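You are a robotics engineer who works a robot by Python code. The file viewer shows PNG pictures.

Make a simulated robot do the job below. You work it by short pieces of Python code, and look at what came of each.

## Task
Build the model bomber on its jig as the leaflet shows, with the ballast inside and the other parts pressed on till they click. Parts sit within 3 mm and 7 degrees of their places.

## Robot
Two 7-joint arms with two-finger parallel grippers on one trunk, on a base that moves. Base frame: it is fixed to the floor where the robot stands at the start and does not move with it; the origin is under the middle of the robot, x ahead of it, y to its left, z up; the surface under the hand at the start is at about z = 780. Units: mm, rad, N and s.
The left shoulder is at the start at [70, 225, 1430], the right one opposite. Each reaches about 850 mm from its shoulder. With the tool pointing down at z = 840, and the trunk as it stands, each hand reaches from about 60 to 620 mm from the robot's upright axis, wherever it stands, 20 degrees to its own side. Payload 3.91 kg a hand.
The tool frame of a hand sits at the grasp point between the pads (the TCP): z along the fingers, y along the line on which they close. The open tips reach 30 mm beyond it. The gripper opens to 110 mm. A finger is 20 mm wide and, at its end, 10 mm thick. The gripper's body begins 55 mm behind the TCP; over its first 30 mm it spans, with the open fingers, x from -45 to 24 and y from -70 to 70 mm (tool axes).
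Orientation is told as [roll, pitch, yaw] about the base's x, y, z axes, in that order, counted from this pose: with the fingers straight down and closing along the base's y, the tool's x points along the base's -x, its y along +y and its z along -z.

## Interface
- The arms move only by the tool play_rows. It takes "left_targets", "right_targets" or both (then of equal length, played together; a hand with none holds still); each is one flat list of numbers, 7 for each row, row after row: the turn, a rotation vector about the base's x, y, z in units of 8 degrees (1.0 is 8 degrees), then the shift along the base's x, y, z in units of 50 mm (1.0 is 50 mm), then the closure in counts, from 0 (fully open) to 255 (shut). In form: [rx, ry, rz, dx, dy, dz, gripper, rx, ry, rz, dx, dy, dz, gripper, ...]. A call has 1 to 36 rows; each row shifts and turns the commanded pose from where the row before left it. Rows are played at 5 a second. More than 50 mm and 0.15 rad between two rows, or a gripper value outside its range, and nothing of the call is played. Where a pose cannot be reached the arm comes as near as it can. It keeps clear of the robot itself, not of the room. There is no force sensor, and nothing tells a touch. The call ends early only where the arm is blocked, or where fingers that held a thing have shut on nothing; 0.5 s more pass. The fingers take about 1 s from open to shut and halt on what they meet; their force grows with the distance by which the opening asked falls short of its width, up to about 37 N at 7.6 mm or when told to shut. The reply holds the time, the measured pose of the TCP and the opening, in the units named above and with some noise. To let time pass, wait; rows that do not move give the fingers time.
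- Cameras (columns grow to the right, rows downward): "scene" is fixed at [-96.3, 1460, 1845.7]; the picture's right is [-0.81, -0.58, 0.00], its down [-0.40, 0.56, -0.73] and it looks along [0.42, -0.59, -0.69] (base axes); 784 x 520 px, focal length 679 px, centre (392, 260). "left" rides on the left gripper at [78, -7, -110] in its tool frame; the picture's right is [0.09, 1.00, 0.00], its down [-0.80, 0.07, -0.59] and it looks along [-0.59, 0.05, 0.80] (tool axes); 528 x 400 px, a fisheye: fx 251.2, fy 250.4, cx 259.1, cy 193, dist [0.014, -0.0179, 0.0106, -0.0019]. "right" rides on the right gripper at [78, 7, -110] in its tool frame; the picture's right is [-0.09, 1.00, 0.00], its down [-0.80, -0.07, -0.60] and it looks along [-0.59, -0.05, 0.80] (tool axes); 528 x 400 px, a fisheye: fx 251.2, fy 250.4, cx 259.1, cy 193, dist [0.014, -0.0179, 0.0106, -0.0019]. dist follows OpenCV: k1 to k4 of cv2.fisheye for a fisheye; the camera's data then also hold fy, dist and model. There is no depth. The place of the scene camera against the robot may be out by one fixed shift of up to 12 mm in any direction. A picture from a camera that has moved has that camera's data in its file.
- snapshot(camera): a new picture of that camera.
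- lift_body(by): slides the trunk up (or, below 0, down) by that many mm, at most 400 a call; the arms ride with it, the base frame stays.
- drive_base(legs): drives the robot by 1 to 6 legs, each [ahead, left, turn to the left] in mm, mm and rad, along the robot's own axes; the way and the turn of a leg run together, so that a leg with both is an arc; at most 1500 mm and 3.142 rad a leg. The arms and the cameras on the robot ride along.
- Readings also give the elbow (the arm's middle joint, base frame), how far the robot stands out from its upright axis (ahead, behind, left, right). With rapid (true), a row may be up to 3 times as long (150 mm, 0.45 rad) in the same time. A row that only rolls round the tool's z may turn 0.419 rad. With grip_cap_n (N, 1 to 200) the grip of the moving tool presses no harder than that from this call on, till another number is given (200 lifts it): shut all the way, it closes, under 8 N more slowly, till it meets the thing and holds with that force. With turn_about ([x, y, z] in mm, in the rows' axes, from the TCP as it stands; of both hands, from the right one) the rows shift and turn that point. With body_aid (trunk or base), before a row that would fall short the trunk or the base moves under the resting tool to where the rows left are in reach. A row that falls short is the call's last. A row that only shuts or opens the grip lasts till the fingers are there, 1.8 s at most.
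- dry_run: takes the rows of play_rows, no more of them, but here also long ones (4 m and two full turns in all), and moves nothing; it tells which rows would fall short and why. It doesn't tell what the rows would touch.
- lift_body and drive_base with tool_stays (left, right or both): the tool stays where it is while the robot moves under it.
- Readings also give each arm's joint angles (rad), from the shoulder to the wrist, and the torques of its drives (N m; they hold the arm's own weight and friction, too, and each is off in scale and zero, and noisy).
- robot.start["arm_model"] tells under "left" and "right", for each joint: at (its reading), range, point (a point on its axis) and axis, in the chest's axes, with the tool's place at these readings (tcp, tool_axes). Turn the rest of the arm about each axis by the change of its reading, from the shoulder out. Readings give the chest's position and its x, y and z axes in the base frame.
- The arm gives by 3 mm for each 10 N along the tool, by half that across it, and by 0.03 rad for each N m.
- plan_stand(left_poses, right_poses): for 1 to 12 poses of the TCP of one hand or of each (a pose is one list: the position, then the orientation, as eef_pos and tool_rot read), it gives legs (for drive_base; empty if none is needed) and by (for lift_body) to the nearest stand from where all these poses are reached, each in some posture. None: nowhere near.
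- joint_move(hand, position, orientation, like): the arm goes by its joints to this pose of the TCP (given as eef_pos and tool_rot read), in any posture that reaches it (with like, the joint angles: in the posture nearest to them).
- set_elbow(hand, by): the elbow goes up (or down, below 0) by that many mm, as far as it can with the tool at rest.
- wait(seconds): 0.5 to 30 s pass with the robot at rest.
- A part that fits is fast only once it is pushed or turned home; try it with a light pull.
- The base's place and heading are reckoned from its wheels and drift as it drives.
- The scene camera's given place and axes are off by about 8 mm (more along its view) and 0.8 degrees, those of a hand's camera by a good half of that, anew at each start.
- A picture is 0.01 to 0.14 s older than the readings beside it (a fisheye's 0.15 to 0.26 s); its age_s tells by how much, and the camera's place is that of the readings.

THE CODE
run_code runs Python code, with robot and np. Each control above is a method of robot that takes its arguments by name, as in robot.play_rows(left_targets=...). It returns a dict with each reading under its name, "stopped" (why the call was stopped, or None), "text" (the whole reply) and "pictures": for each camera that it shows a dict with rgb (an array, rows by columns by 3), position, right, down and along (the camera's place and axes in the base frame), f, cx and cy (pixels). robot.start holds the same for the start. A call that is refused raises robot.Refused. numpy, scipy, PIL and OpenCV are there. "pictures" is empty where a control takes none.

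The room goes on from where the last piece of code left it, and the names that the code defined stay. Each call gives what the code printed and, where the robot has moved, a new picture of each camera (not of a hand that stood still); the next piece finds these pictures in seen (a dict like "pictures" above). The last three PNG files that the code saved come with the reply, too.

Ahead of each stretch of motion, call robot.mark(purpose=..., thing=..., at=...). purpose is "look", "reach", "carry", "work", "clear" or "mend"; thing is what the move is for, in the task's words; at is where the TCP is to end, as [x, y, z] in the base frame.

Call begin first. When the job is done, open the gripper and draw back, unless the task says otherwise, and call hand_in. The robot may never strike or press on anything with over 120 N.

Request:
begin()

```text
The code runs in /workdir/runs/start0.
time: 0.0
left_eef_pos: [255.0, 363.6, 1088.2]
left_tool_rot: [-0.001, 0.001, -0.001]
left_gripper_width: 109.9
left_joint angles: [0.173, 1.89, -0.707, 2.4, -0.981, -0.145, 2.215]
left_joint torques: [5.05, 10.23, 5.96, 0.09, 0.23, -0.09, -0.01]
left_elbow: [70.9, 513.6, 1512.7]
right_eef_pos: [443.0, 23.5, 1016.7]
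right_tool_rot: [-0.002, 0.003, 0.0]
right_gripper_width: 109.8
right_joint angles: [0.201, -0.129, -0.578, 1.571, 0.01, -1.806, 0.581]
right_joint torques: [11.68, -6.54, 0.45, 8.99, -0.05, -0.04, 0.02]
right_elbow: [144.3, -173.8, 1141.5]
trunk travel left (down, up): [-925.0, 15.0]
robot x, y, heading: [1.6, -0.9, -0.001]
stands out: [494.0, 265.0, 593.0, 284.0]
chest position: [3.8, 3.5, 1430.1]
chest axes: [[1.0, 0.0, -0.0026], [0.0, 1.0, -0.0021], [0.0026, 0.0021, 1.0]]
at 0 s; pictures: scene, right, left
```

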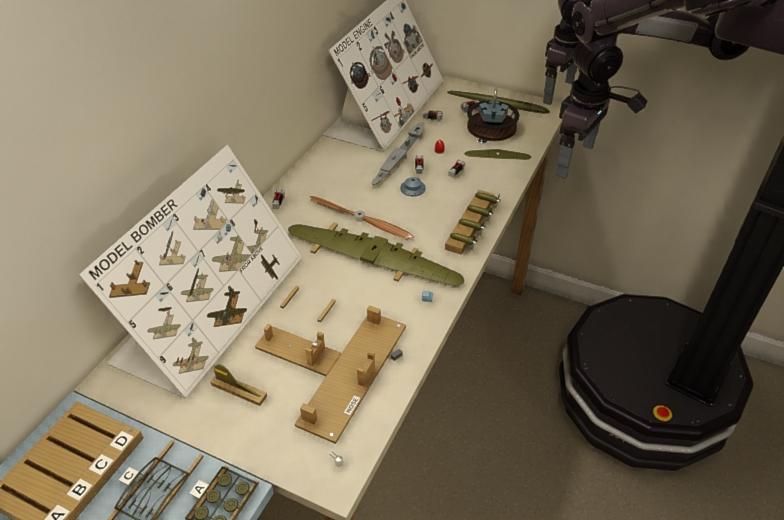

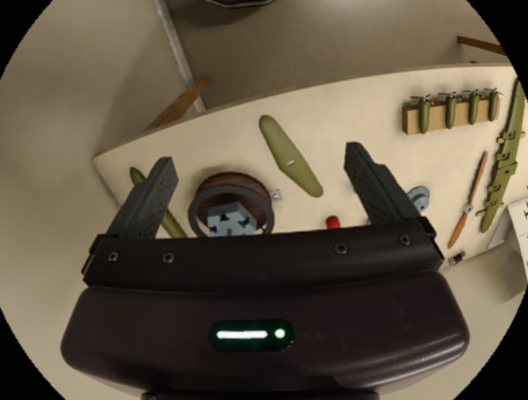

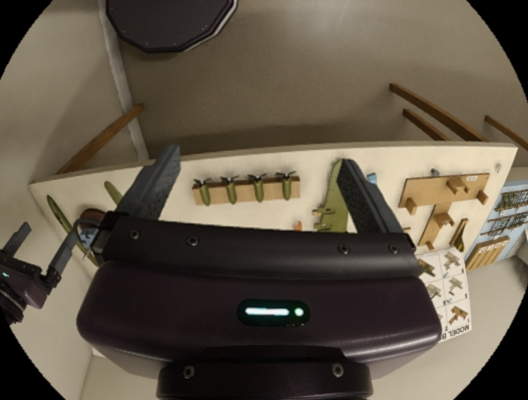

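```python
import cv2, json
from PIL import Image
print(robot.start.keys())
print({k:v for k,v in robot.start.items() if k not in ('pictures','text')})
for c,p in robot.start['pictures'].items():
    print(c,{k:(v if k!='rgb' else v.shape) for k,v in p.items()})
s=robot.start['pictures']['scene']['rgb']
def crop(img,x0,y0,x1,y1,sc,name):
    Image.fromarray(cv2.resize(np.ascontiguousarray(img[y0:y1,x0:x1]),None,fx=sc,fy=sc,interpolation=cv2.INTER_CUBIC)).save(name)
crop(s,70,135,320,405,4,'a.png')
crop(s,190,180,520,480,4,'b.png')
crop(s,320,0,580,260,4,'c.png')
```

```text
dict_keys(['stopped', 'text', 'time', 'left_eef_pos', 'left_tool_rot', 'left_gripper_width', 'left_joint angles', 'left_joint torques', 'left_elbow', 'right_eef_pos', 'right_tool_rot', 'right_gripper_width', 'right_joint angles', 'right_joint torques', 'right_elbow', 'trunk travel left (down, up)', 'robot x, y, heading', 'stands out', 'chest position', 'chest axes', 'pictures', 'arm_model'])
{'stopped': None, 'time': 0.0, 'left_eef_pos': [255.0, 363.6, 1088.2], 'left_tool_rot': [-0.001, 0.001, -0.001], 'left_gripper_width': 109.9, 'left_joint angles': [0.173, 1.89, -0.707, 2.4, -0.981, -0.145, 2.215], 'left_joint torques': [5.05, 10.23, 5.96, 0.09, 0.23, -0.09, -0.01], 'left_elbow': [70.9, 513.6, 1512.7], 'right_eef_pos': [443.0, 23.5, 1016.7], 'right_tool_rot': [-0.002, 0.003, 0.0], 'right_gripper_width': 109.8, 'right_joint angles': [0.201, -0.129, -0.578, 1.571, 0.01, -1.806, 0.581], 'right_joint torques': [11.68, -6.54, 0.45, 8.99, -0.05, -0.04, 0.02], 'right_elbow': [144.3, -173.8, 1141.5], 'trunk travel left (down, up)': [-925.0, 15.0], 'robot x, y, heading': [1.6, -0.9, -0.001], 'stands out': [494.0, 265.0, 593.0, 284.0], 'chest position': [3.8, 3.5, 1430.1], 'chest axes': [[1.0, 0.0, -0.0026],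 [0.0, 1.0, -0.0021], [0.0026, 0.0021, 1.0]], 'arm_model': {'left': {'at': [0.17261, 1.89054, -0.70633, 2.40053, -0.98105, -0.14434, 2.21465], 'range': [[-1.15192, 2.96706], [-0.40143, 2.56563], [-2.56563, 2.56563], [0.03491, 2.51327], [-1.46608, 1.46608], [-2.00713, 2.00713], [-3.00197, 3.00197]], 'point': [[66.3, 152.0, 0.7], [66.3, 222.0, 0.8], [61.4, 307.4, 28.9], [67.0, 510.7, 84.8], [255.2, 366.6, -74.6], [249.0, 358.2, -148.9], [249.2, 358.3, -203.9]], 'axis': [[0.0, -1.0, -0.0021], [0.9847, -0.0004, 0.1743], [0.0548, -0.9487, -0.3115], [-0.5133, 0.2409, -0.8237], [-0.5949, -0.7917, 0.1392], [-0.7996, 0.6006, -0.0013], [-0.0039, -0.003, 1.0]], 'slides': [False, False, False, False, False, False, False], 'tcp': [249.7, 358.7, -338.9], 'tool_axes': [[-1.0, 0.0003, -0.0039], [0.0003, 1.0, 0.003], [0.0039, 0.003, -1.0]]}, 'right': {'at': [0.20001, -0.12968, -0.57805, 1.5701, 0.0103, -1.80624, 0.58067], 'range': [[-1.15192, 2.96706], [-0.40143, 2.56563], [-2.56563, 2.56563], [0.03491, 2.51327], [-1.46608, 1.46608], [-2.00713, 2.00713], [-3.00197, 3.00197]], 'point': [[66.3, -158.0, 0.0], [66.3, -228.0, -0.1], [84.3, -216.1, -87.5], [142.3, -177.7, -286.6], [376.1, -20.8, -238.1], [437.0, 19.2, -220.2], [437.2, 19.3, -275.2]], 'axis': [[0.0, -1.0, -0.0021], [-0.9795, 0.0004, -0.2013], [0.1996, 0.1314, -0.971], [0.557, -0.8305, 0.0021], [0.1991, 0.1311, -0.9712], [0.5487, -0.8361, -0.0004], [0.0042, 0.0032, -1.0]], 'slides': [False, False, False, False, False, False, False], 'tcp': [437.8, 19.8, -410.2], 'tool_axes': [[-1.0, 0.0, -0.0042], [0.0, 1.0, 0.0032], [0.0042, 0.0032, -1.0]]}}}
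scene {'position': array([ -96.3, 1460. , 1845.7]), 'right': array([-0.8139, -0.581 ,  0.    ]), 'down': array([-0.3998,  0.5601, -0.7256]), 'along': array([ 0.4215, -0.5906, -0.6881]), 'f': 679.0, 'cx': 392.0, 'cy': 260.0, 'age_s': 0.07, 'rgb': (520, 784, 3)}
right {'position': array([ 366.2,   30.5, 1127.1]), 'right': array([ 8.89e-02,  9.96e-01, -9.00e-04]), 'down': array([ 0.8009, -0.0709,  0.5947]), 'along': array([ 0.5922, -0.0536, -0.804 ]), 'f': 251.2, 'cx': 259.1, 'cy': 193.0, 'fy': 250.4, 'dist': array([ 0.014 , -0.0179,  0.0106, -0.0019]), 'model': 'fisheye', 'age_s': 0.159, 'rgb': (400, 528, 3)}
left {'position': array([ 177.5,  357. , 1198.1]), 'right': array([-8.970e-02,  9.959e-01, -5.000e-04]), 'down': array([0.8014, 0.0724, 0.5938]), 'along': array([ 0.5915,  0.053 , -0.8046]), 'f': 251.2, 'cx': 259.1, 'cy': 193.0, 'fy': 250.4, 'dist': array([ 0.014 , -0.0179,  0.0106, -0.0019]), 'model': 'fisheye', 'age_s': 0.205, 'rgb': (400, 528, 3)}
at 0 s; pictures: a.png, b.png, c.png
```

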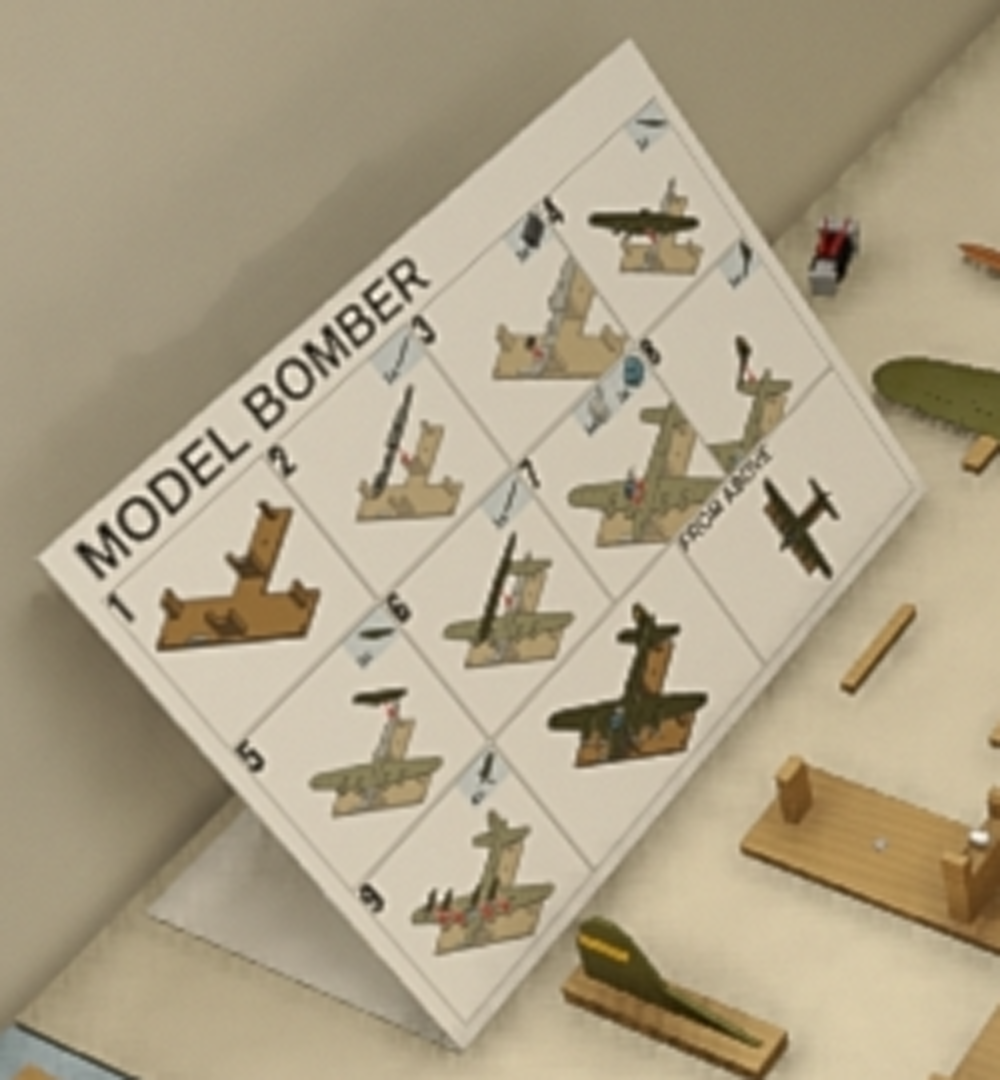

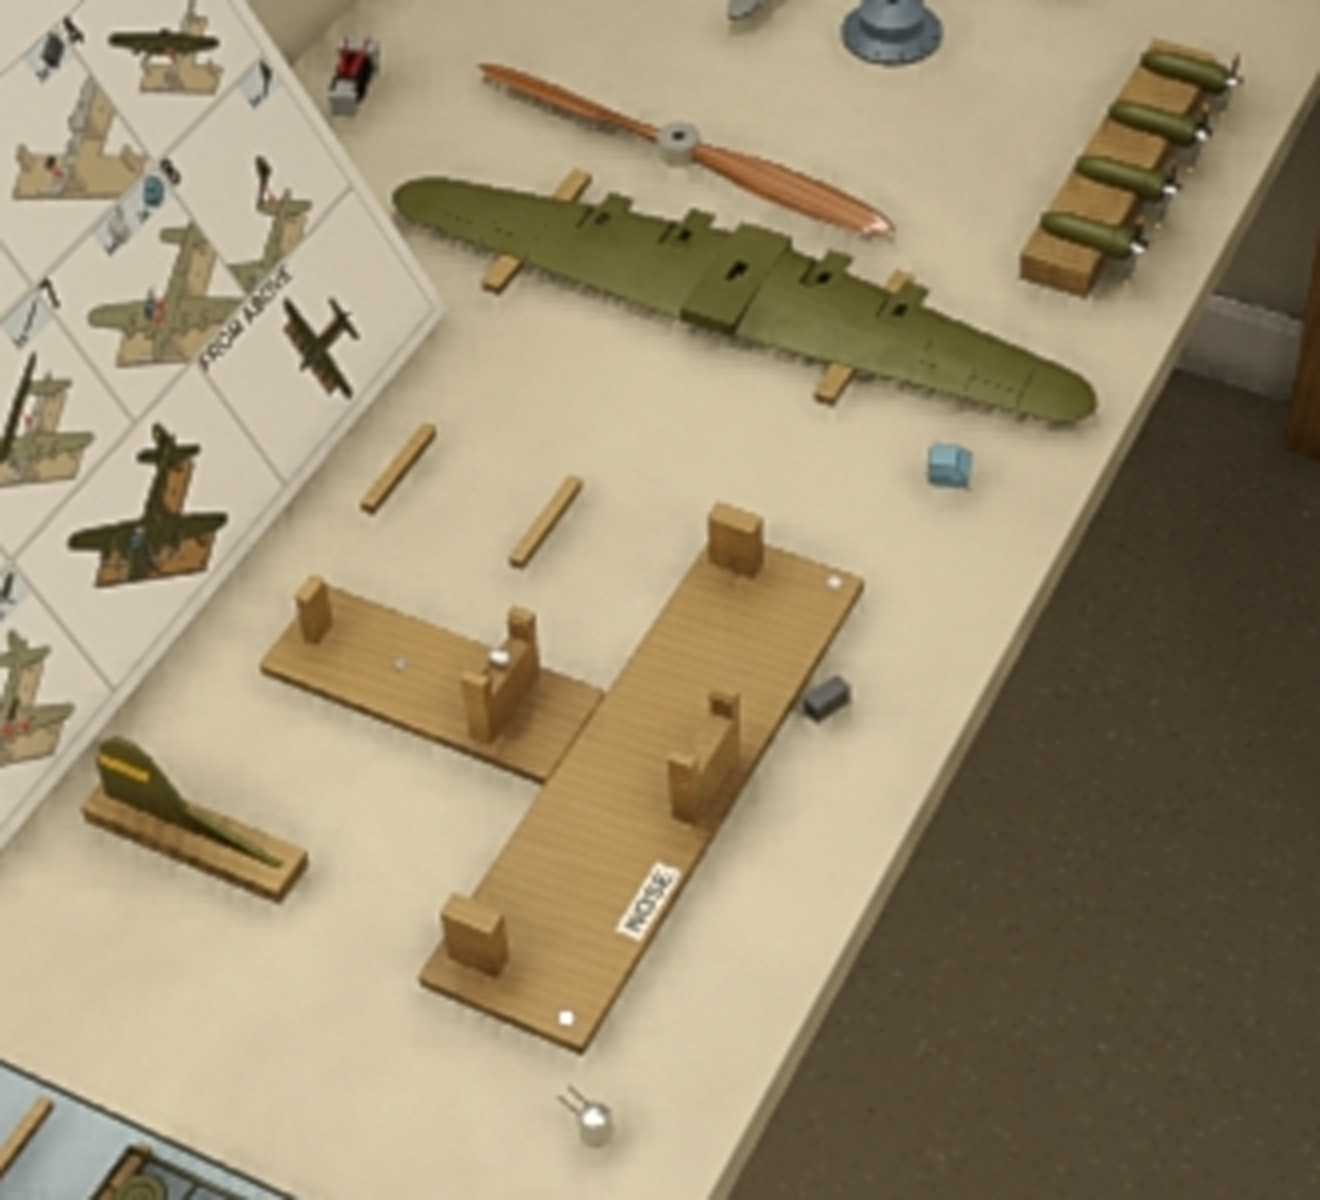

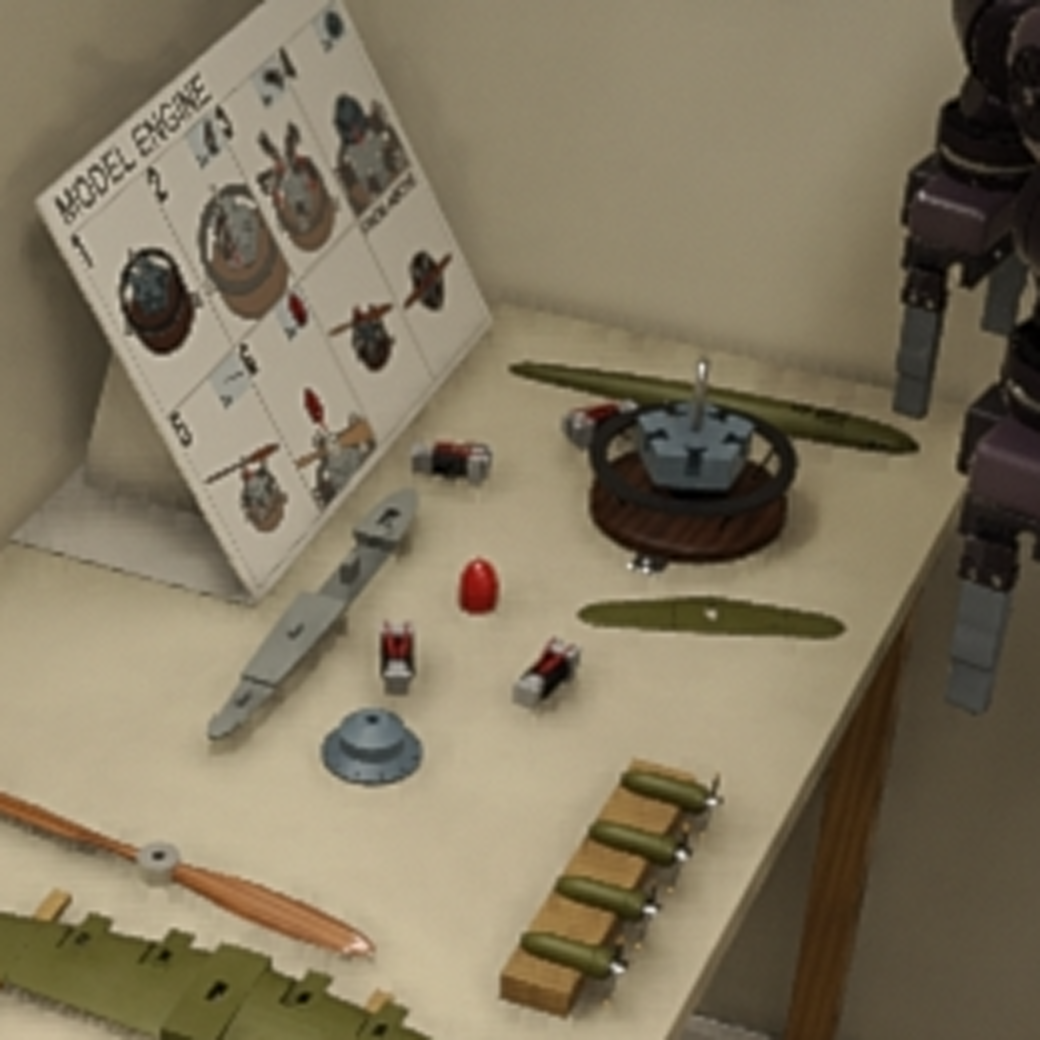

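```python
def avg(cam,n=8):
    ims=[];p=None
    for i in range(n):
        r=robot.snapshot(camera=cam); p=r['pictures'][cam]; ims.append(p['rgb'].astype(np.float32))
    q=dict(p); q['rgb']=np.clip(np.mean(ims,0),0,255).astype(np.uint8); q['flt']=np.mean(ims,0); q['all']=ims
    return q
S0=avg('scene',16)
print(np.std(S0['all'],0).mean())
def rect(img,src,w,h,name):
    M=cv2.getPerspectiveTransform(np.float32(src),np.float32([[0,0],[w,0],[w,h],[0,h]]))
    o=cv2.warpPerspective(img,M,(w,h),flags=cv2.INTER_LANCZOS4)
    Image.fromarray(o).save(name); return o
o=rect(S0['rgb'],[[79.5,273.5],[227.5,144.5],[301,257],[186,396.5]],1400,1000,'a.png')
Image.fromarray(cv2.resize(S0['rgb'],None,fx=2,fy=2,interpolation=cv2.INTER_LANCZOS4)).save('b.png')
r=robot.snapshot(camera='scene'); print(r['text'])
```

```text
0.730783
taken
at 0 s; pictures: a.png, b.png
```

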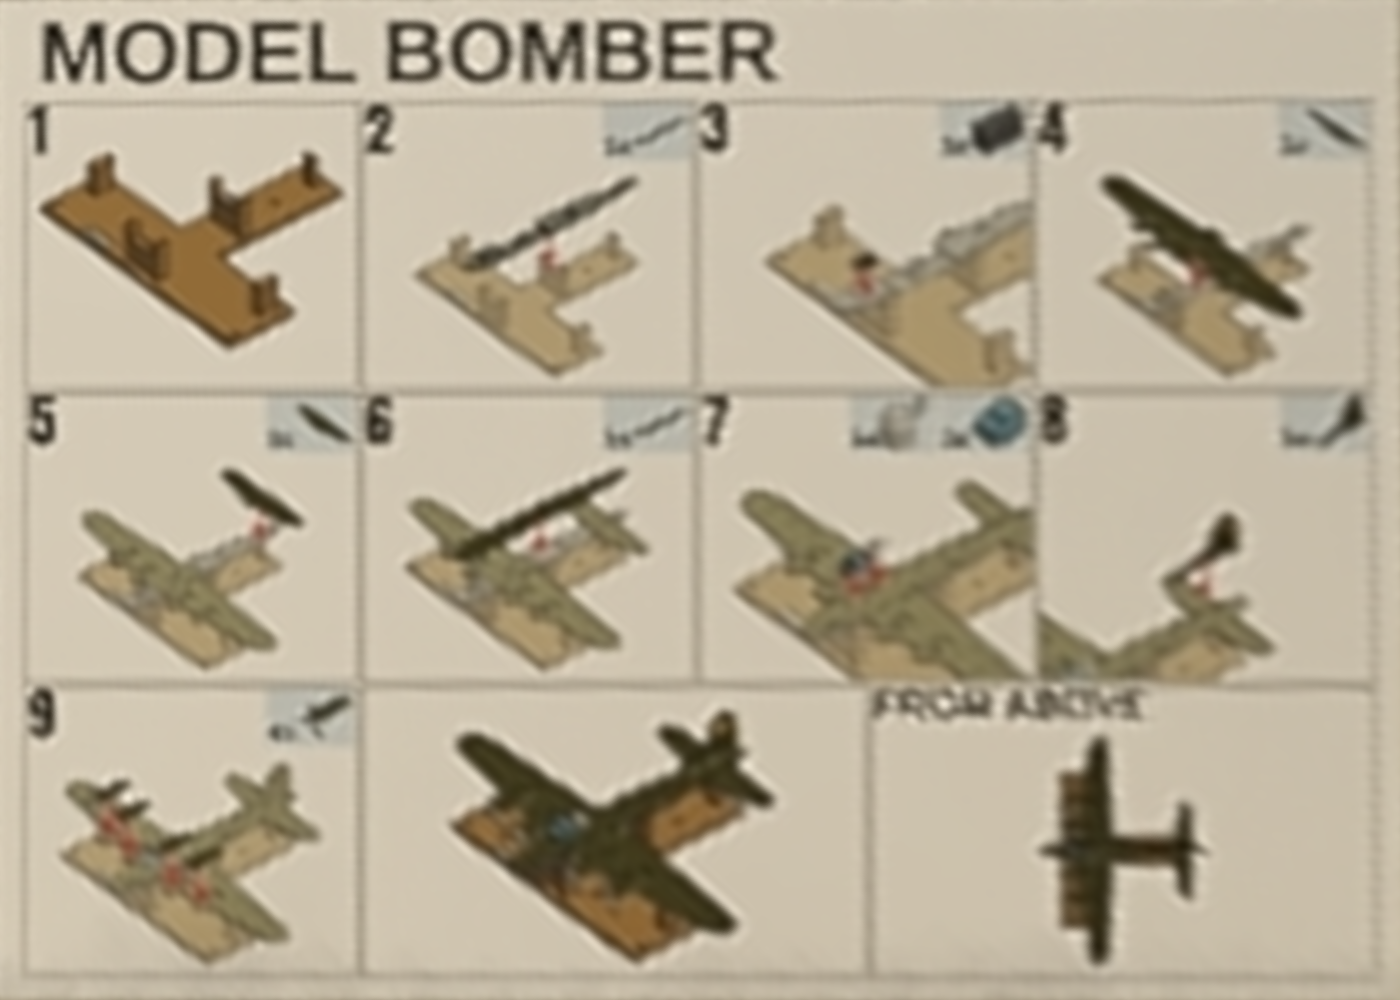

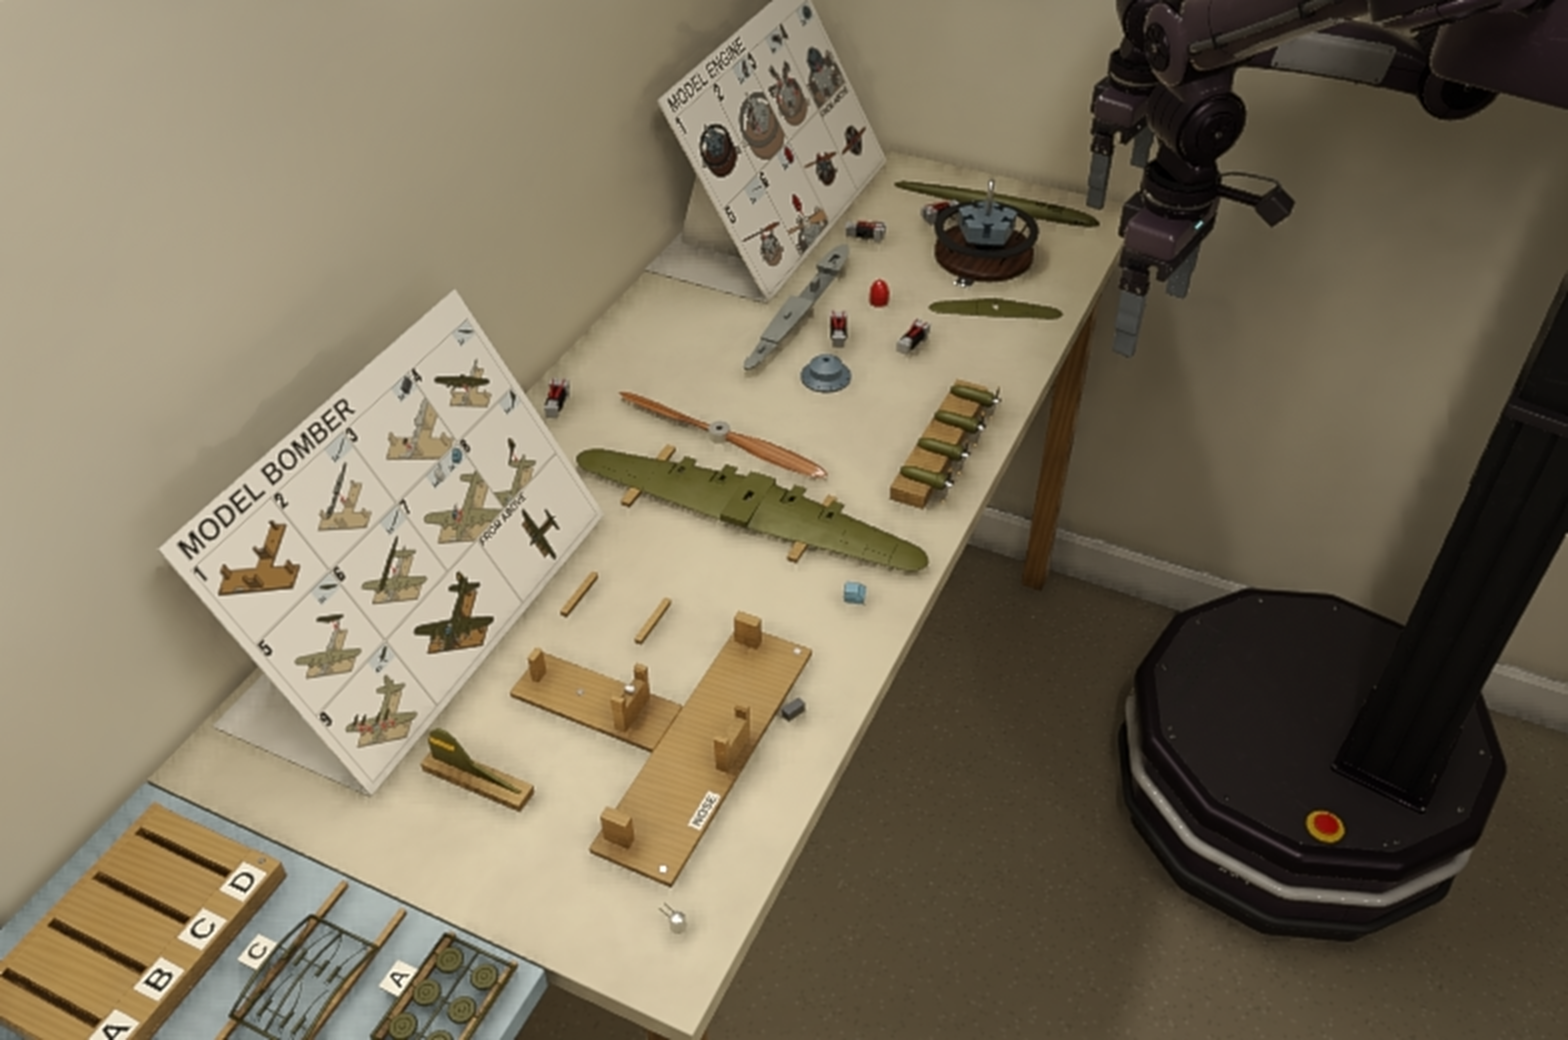

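```python
from scipy.spatial.transform import Rotation as Rot
def camR(p): 
    M=np.array([p['right'],p['down'],p['along']],float).T
    u,_,vt=np.linalg.svd(M); return u@vt
def proj(p,X):
    X=np.asarray(X,float); sh=X.shape[:-1]
    c=(X.reshape(-1,3)-p['position'])@camR(p)
    if p.get('model')=='fisheye':
        r=np.hypot(c[:,0],c[:,1])+1e-12; th=np.arctan2(r,c[:,2]); k=p['dist']
        td=th*(1+k[0]*th**2+k[1]*th**4+k[2]*th**6+k[3]*th**8)
        u=p['f']*td*c[:,0]/r+p['cx']; v=p['fy']*td*c[:,1]/r+p['cy']
        bad=th>1.5; u[bad]=-1e4; v[bad]=-1e4
    else:
        u=p['f']*c[:,0]/c[:,2]+p['cx']; v=p['f']*c[:,1]/c[:,2]+p['cy']
    return np.stack([u,v],-1).reshape(*sh,2)
def ray(p,uv):
    u,v=uv
    if p.get('model')=='fisheye':
        x=(u-p['cx'])/p['f']; y=(v-p['cy'])/p['fy']; td=np.hypot(x,y)+1e-12; th=td; k=p['dist']
        for i in range(20): th=td/(1+k[0]*th**2+k[1]*th**4+k[2]*th**6+k[3]*th**8)
        d=np.array([np.sin(th)*x/td,np.sin(th)*y/td,np.cos(th)])
    else:
        d=np.array([(u-p['cx'])/p['f'],(v-p['cy'])/p['f'],1.]); d/=np.linalg.norm(d)
    return camR(p)@d
def onz(p,uv,z):
    d=ray(p,uv); o=np.array(p['position'],float); return o+d*(z-o[2])/d[2]
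def tri(obs):
    A=np.zeros((3,3));b=np.zeros(3)
    for p,uv in obs:
        d=ray(p,uv);M=np.eye(3)-np.outer(d,d);A+=M;b+=M@p['position']
    X=np.linalg.solve(A,b)
    return X,[np.round(proj(p,X)-uv,1) for p,uv in obs]
def ortho(p,x0,x1,y0,y1,z,sc,name=None,grid=50,gain=1.0):
    # picture: up = +x, left = +y
    ys=y1-(np.arange(int((y1-y0)*sc))+.5)/sc; xs=x1-(np.arange(int((x1-x0)*sc))+.5)/sc
    Y,X=np.meshgrid(ys,xs); P=np.stack([X,Y,np.full_like(X,z)],-1)
    uv=proj(p,P).astype(np.float32)
    src=p.get('flt',p['rgb']).astype(np.float32)
    o=np.clip(cv2.remap(src,uv[...,0],uv[...,1],cv2.INTER_CUBIC)*gain,0,255).astype(np.uint8)
    if grid:
        g=o.copy()
        for x in range(int(np.ceil(x0/grid)*grid),int(x1)+1,grid):
            r=int((x1-x)*sc); cv2.line(g,(0,r),(g.shape[1],r),(0,80,255),1)
        for y in range(int(np.ceil(y0/grid)*grid),int(y1)+1,grid):
            c=int((y1-y)*sc); cv2.line(g,(c,0),(c,g.shape[0]),(0,80,255),1)
        o=cv2.addWeighted(o,.7,g,.3,0)
        for x in range(int(np.ceil(x0/grid)*grid),int(x1)+1,grid):
            r=int((x1-x)*sc); cv2.putText(o,str(x),(2,r-2),0,.4,(0,0,255),1)
        for y in range(int(np.ceil(y0/grid)*grid),int(y1)+1,grid):
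            c=int((y1-y)*sc); cv2.putText(o,str(y),(c+2,12),0,.4,(255,0,0),1)
    if name: Image.fromarray(o).save(name)
    return o
L0=avg('left',6);R0=avg('right',6)
ortho(S0,250,900,-250,1150,785,1.2,'a.png');
ortho(R0,250,750,-250,600,785,1.8,'b.png');
ortho(L0,250,750,100,1100,785,1.6,'c.png');
```

```text
at 0 s; pictures: a.png, b.png, c.png
```

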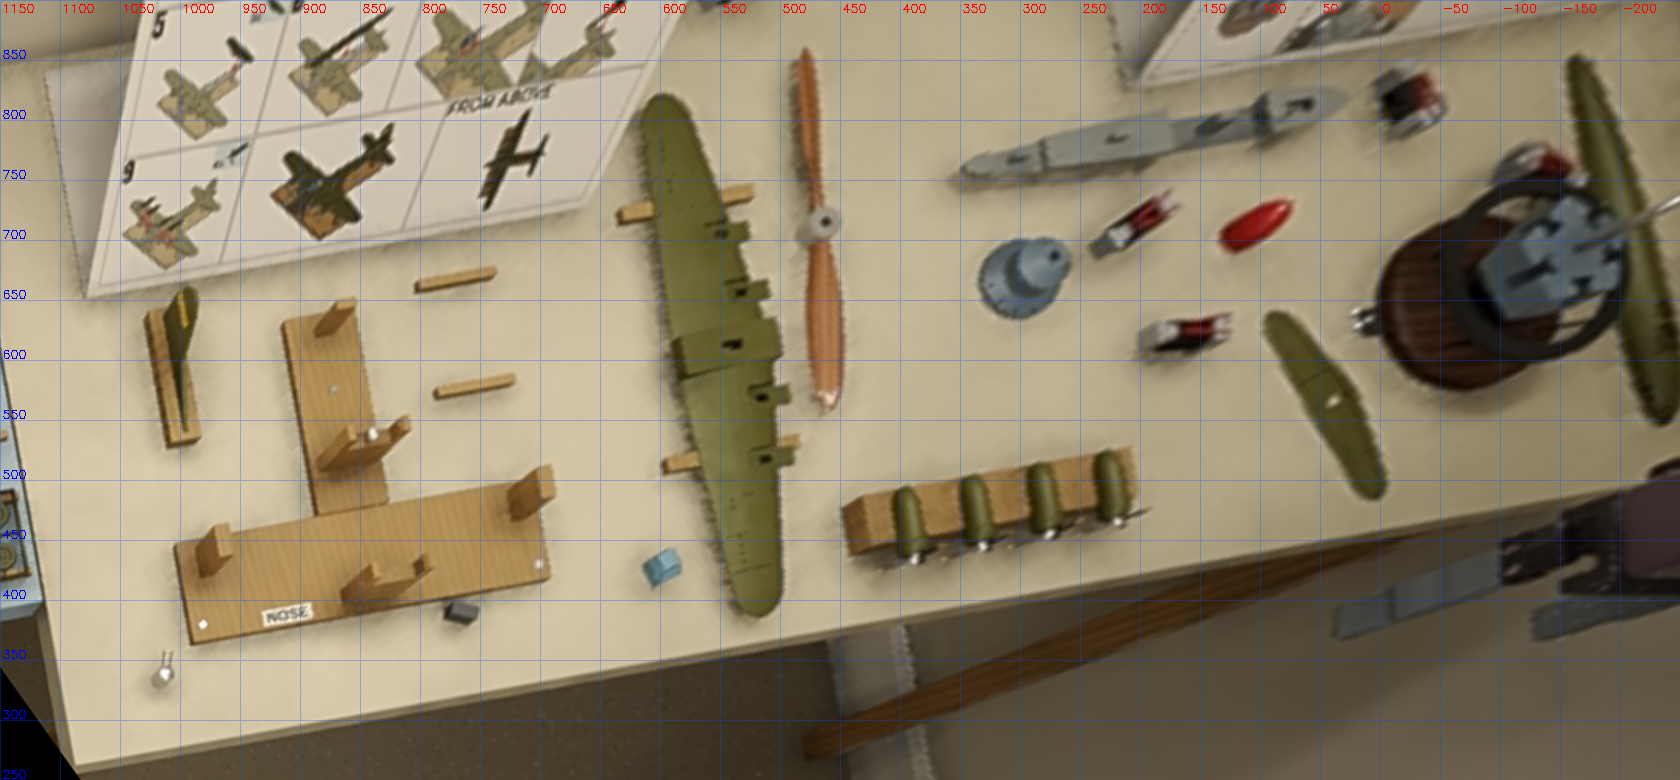

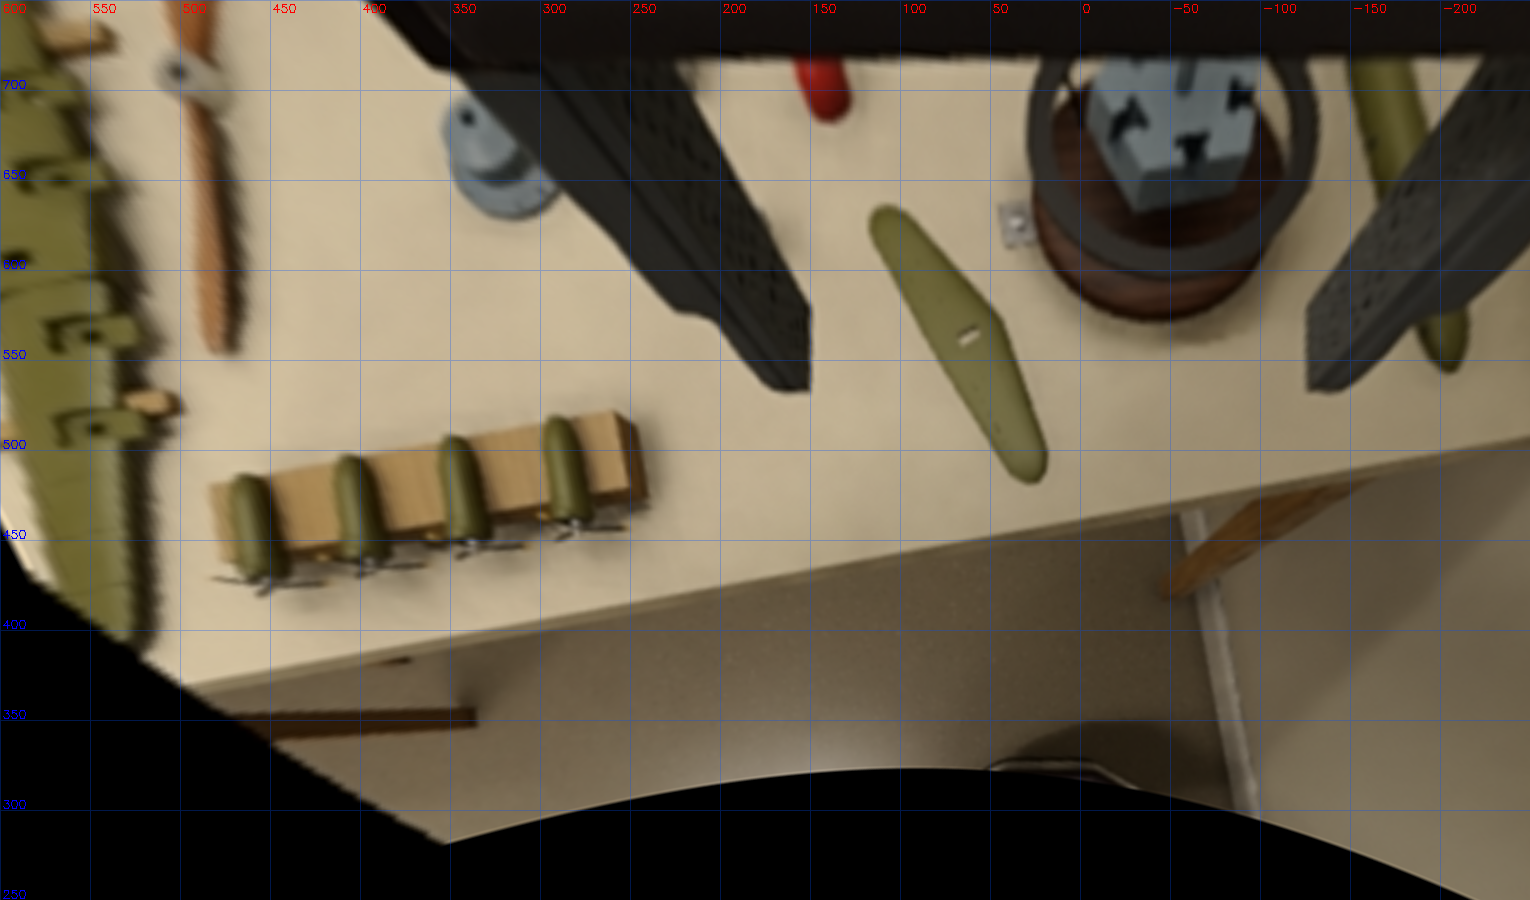

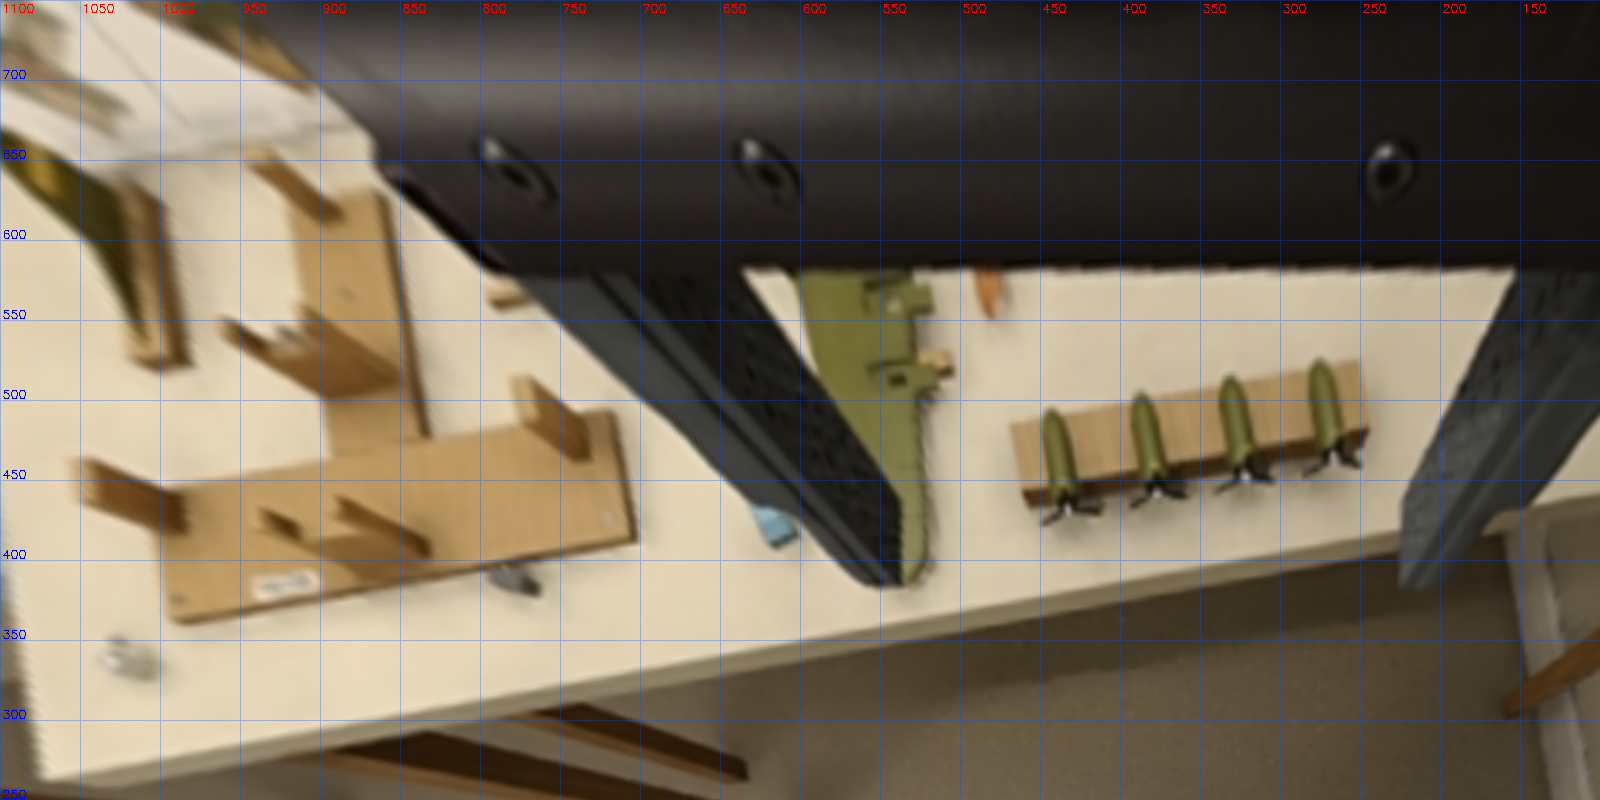

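```python
for i in range(4):
    r=robot.snapshot(camera='left'); p=r['pictures']['left']; print(r.keys(),p['position'],p['right'],p['down'],p['along'])
def show(p,name,box=None,sc=3,gain=1.0,gamma=1.0,ticks=10,marks=None,flip=False):
    img=p.get('flt',p['rgb']).astype(np.float32)
    H,W=img.shape[:2]
    x0,y0,x1,y1=box if box else (0,0,W,H)
    x0=max(0,int(x0));y0=max(0,int(y0));x1=min(W,int(x1));y1=min(H,int(y1))
    o=cv2.resize(np.ascontiguousarray(img[y0:y1,x0:x1]),None,fx=sc,fy=sc,interpolation=cv2.INTER_CUBIC)
    o=(np.clip(o*gain/255,0,1)**gamma*255).astype(np.uint8)
    f=lambda u,v:(int(round((u-x0+.5)*sc-.5)),int(round((v-y0+.5)*sc-.5)))
    if ticks:
        for u in range(-(-x0//ticks)*ticks,x1,ticks):
            for v in range(-(-y0//ticks)*ticks,y1,ticks):
                cv2.circle(o,f(u,v),1,(0,255,255),-1)
            cv2.putText(o,str(u),(f(u,0)[0]-10,11),0,.38,(255,0,0),1)
        for v in range(-(-y0//ticks)*ticks,y1,ticks): cv2.putText(o,str(v),(0,f(0,v)[1]+4),0,.38,(255,0,0),1)
    if marks is not None:
        for m in marks: cv2.drawMarker(o,f(*m),(255,0,255),cv2.MARKER_CROSS,9,1)
    Image.fromarray(o).save(name)
show(L0,'a.png',(90,120,440,290),4,gamma=.6,ticks=20)
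show(R0,'b.png',(90,120,440,290),4,gamma=.6,ticks=20)
show(S0,'c.png',(360,80,560,200),7)
```

```text
dict_keys(['stopped', 'text', 'taken', 'pictures']) [ 177.5  357.  1198.1] [-8.970e-02  9.959e-01 -5.000e-04] [0.8014 0.0724 0.5938] [ 0.5915  0.053  -0.8046]
dict_keys(['stopped', 'text', 'taken', 'pictures']) [ 177.5  357.  1198.1] [-8.970e-02  9.959e-01 -5.000e-04] [0.8014 0.0724 0.5938] [ 0.5915  0.053  -0.8046]
dict_keys(['stopped', 'text', 'taken', 'pictures']) [ 177.5  357.  1198.1] [-8.970e-02  9.959e-01 -5.000e-04] [0.8014 0.0724 0.5938] [ 0.5915  0.053  -0.8046]
dict_keys(['stopped', 'text', 'taken', 'pictures']) [ 177.5  357.  1198.1] [-8.970e-02  9.959e-01 -5.000e-04] [0.8014 0.0724 0.5938] [ 0.5915  0.053  -0.8046]
at 0 s; pictures: a.png, b.png, c.png
```

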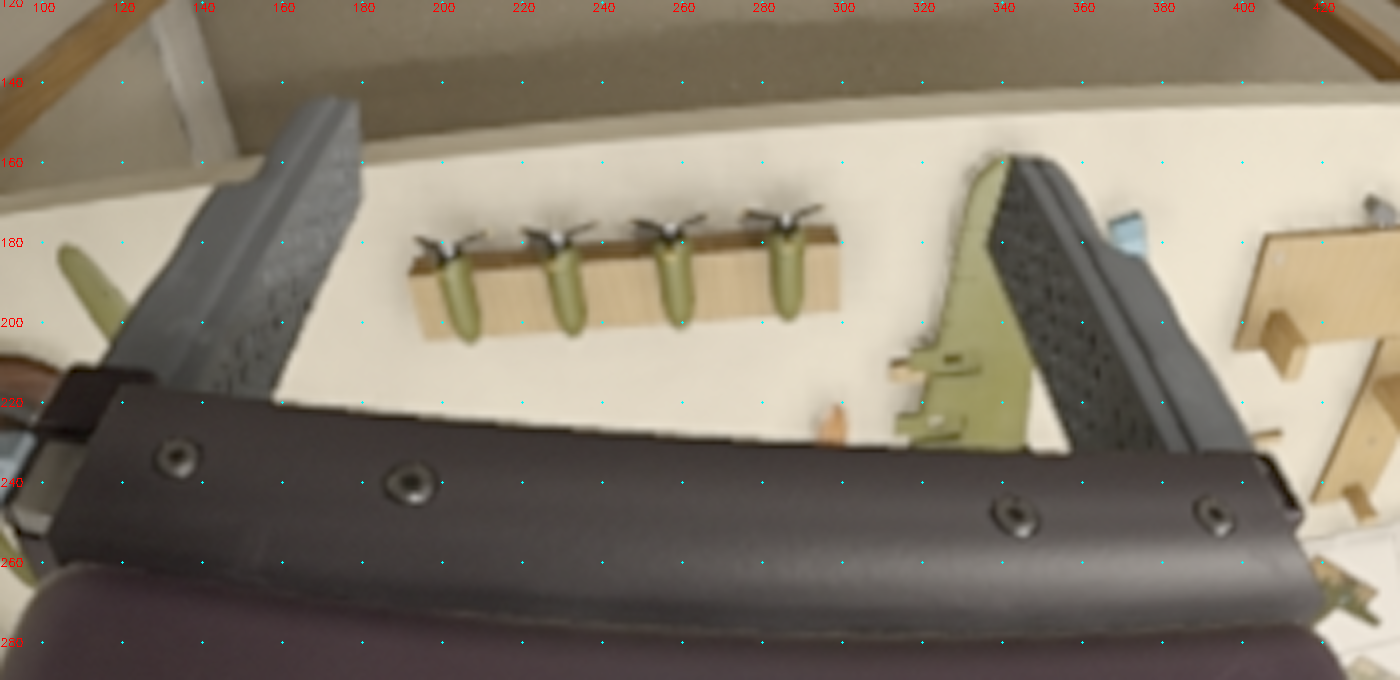

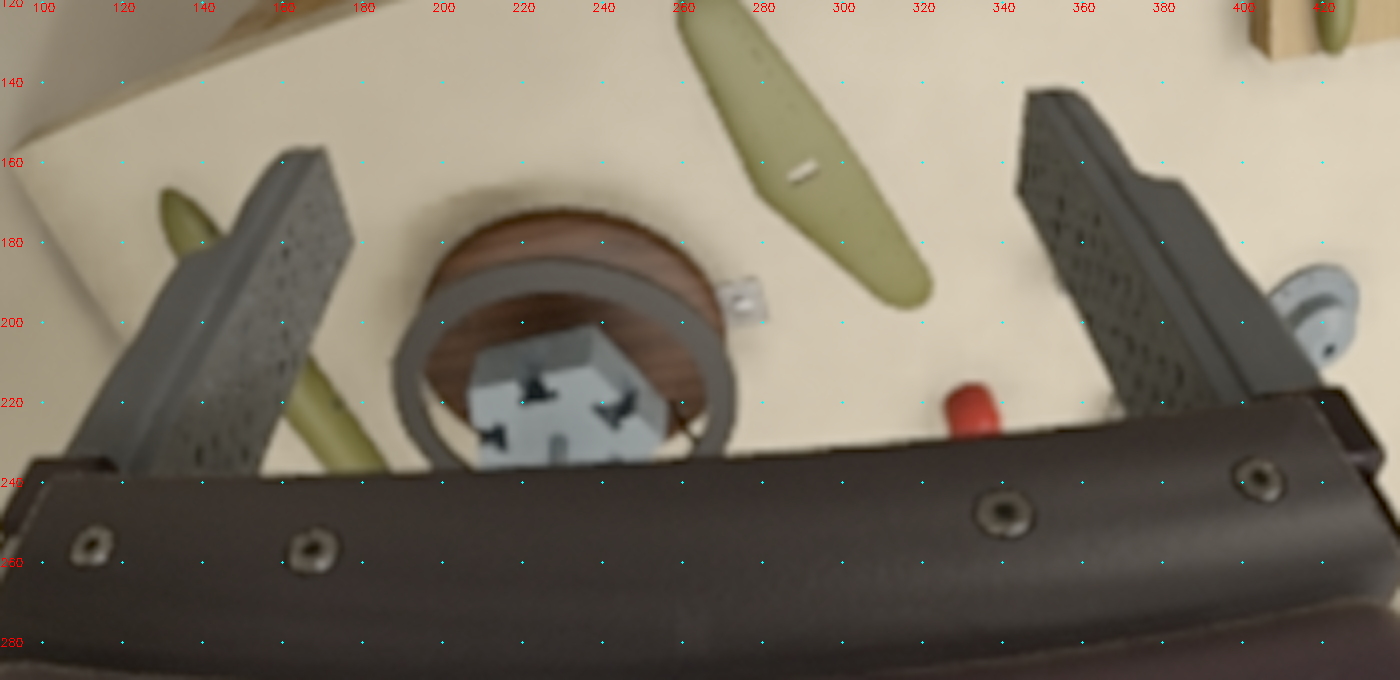

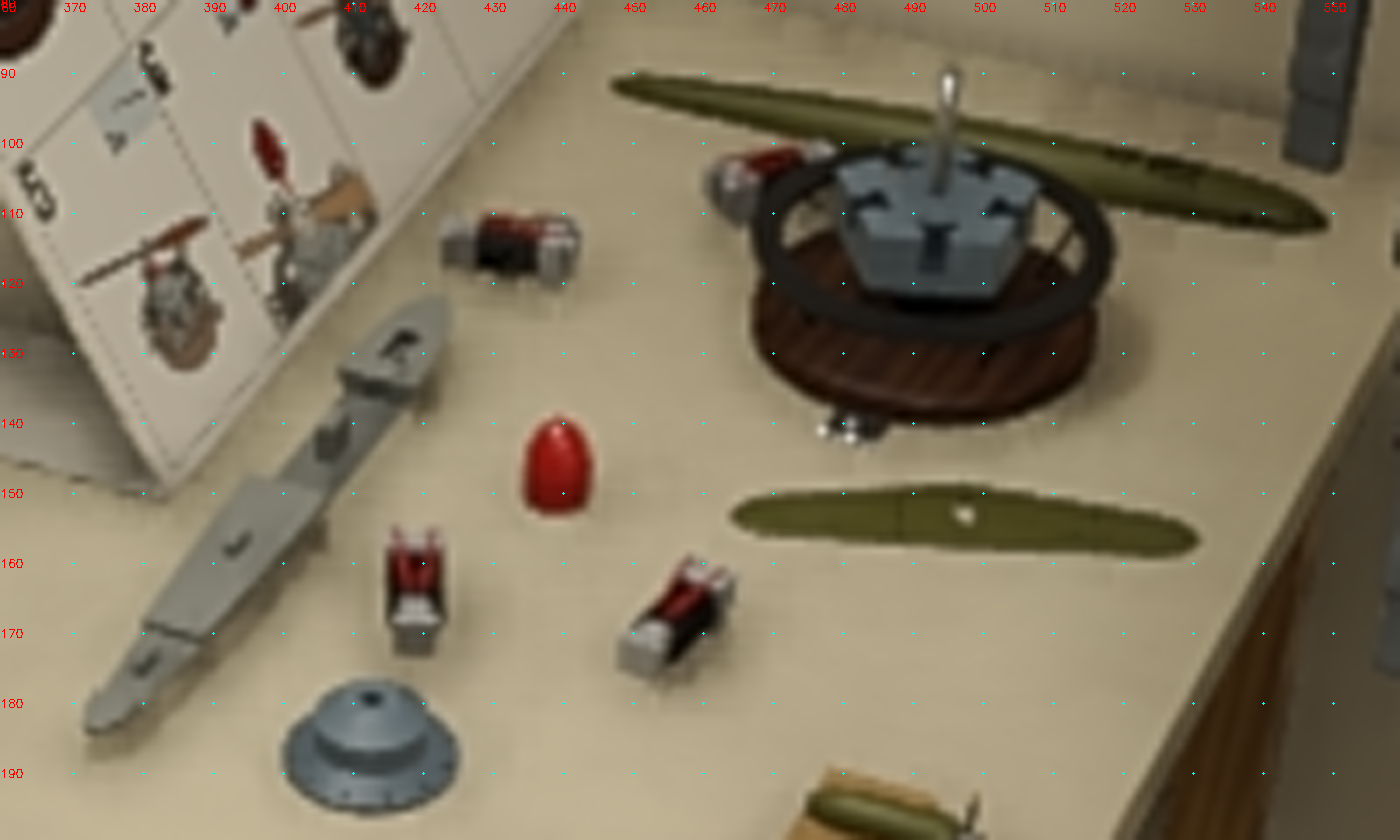

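```python
from scipy.optimize import least_squares
T0=np.diag([-1.,1,-1])
def toolR(rpy): return Rot.from_euler('xyz',rpy).as_matrix()@T0
def rpyof(R): return Rot.from_matrix(R@T0).as_euler('xyz')
st=robot.start
NOM={}
for h in ('left','right'):
    R=toolR(st[h+'_tool_rot']); p=st['pictures'][h]
    print(h,R.T@(p['position']-np.array(st[h+'_eef_pos']))); print((R.T@camR(p)).T)
show(L0,'a.png',(150,135,200,185),16,gamma=.6,ticks=5)
show(L0,'b.png',(320,145,370,195),16,gamma=.6,ticks=5)
a=np.hstack([np.array(Image.open('a.png')),np.array(Image.open('b.png'))])
show(R0,'a.png',(145,145,195,195),16,gamma=.6,ticks=5)
show(R0,'b.png',(325,130,375,180),16,gamma=.6,ticks=5)
b=np.hstack([np.array(Image.open('a.png')),np.array(Image.open('b.png'))])
Image.fromarray(a).save('a.png');Image.fromarray(b).save('b.png')
```

```text
left [  77.60322249   -6.78731578 -109.81571929]
[[ 9.07074999e-02  9.95877462e-01 -4.79967555e-04]
 [-8.00668732e-01  7.26406923e-02 -5.94687238e-01]
 [-5.92200752e-01  5.43268876e-02  8.03957000e-01]]
right [  77.1308539     6.77964794 -110.1828832 ]
[[-0.08889111  0.99604045 -0.00133813]
 [-0.79906948 -0.07211444 -0.59689821]
 [-0.59463126 -0.05198968  0.80231586]]
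at 0 s; pictures: a.png, b.png
```

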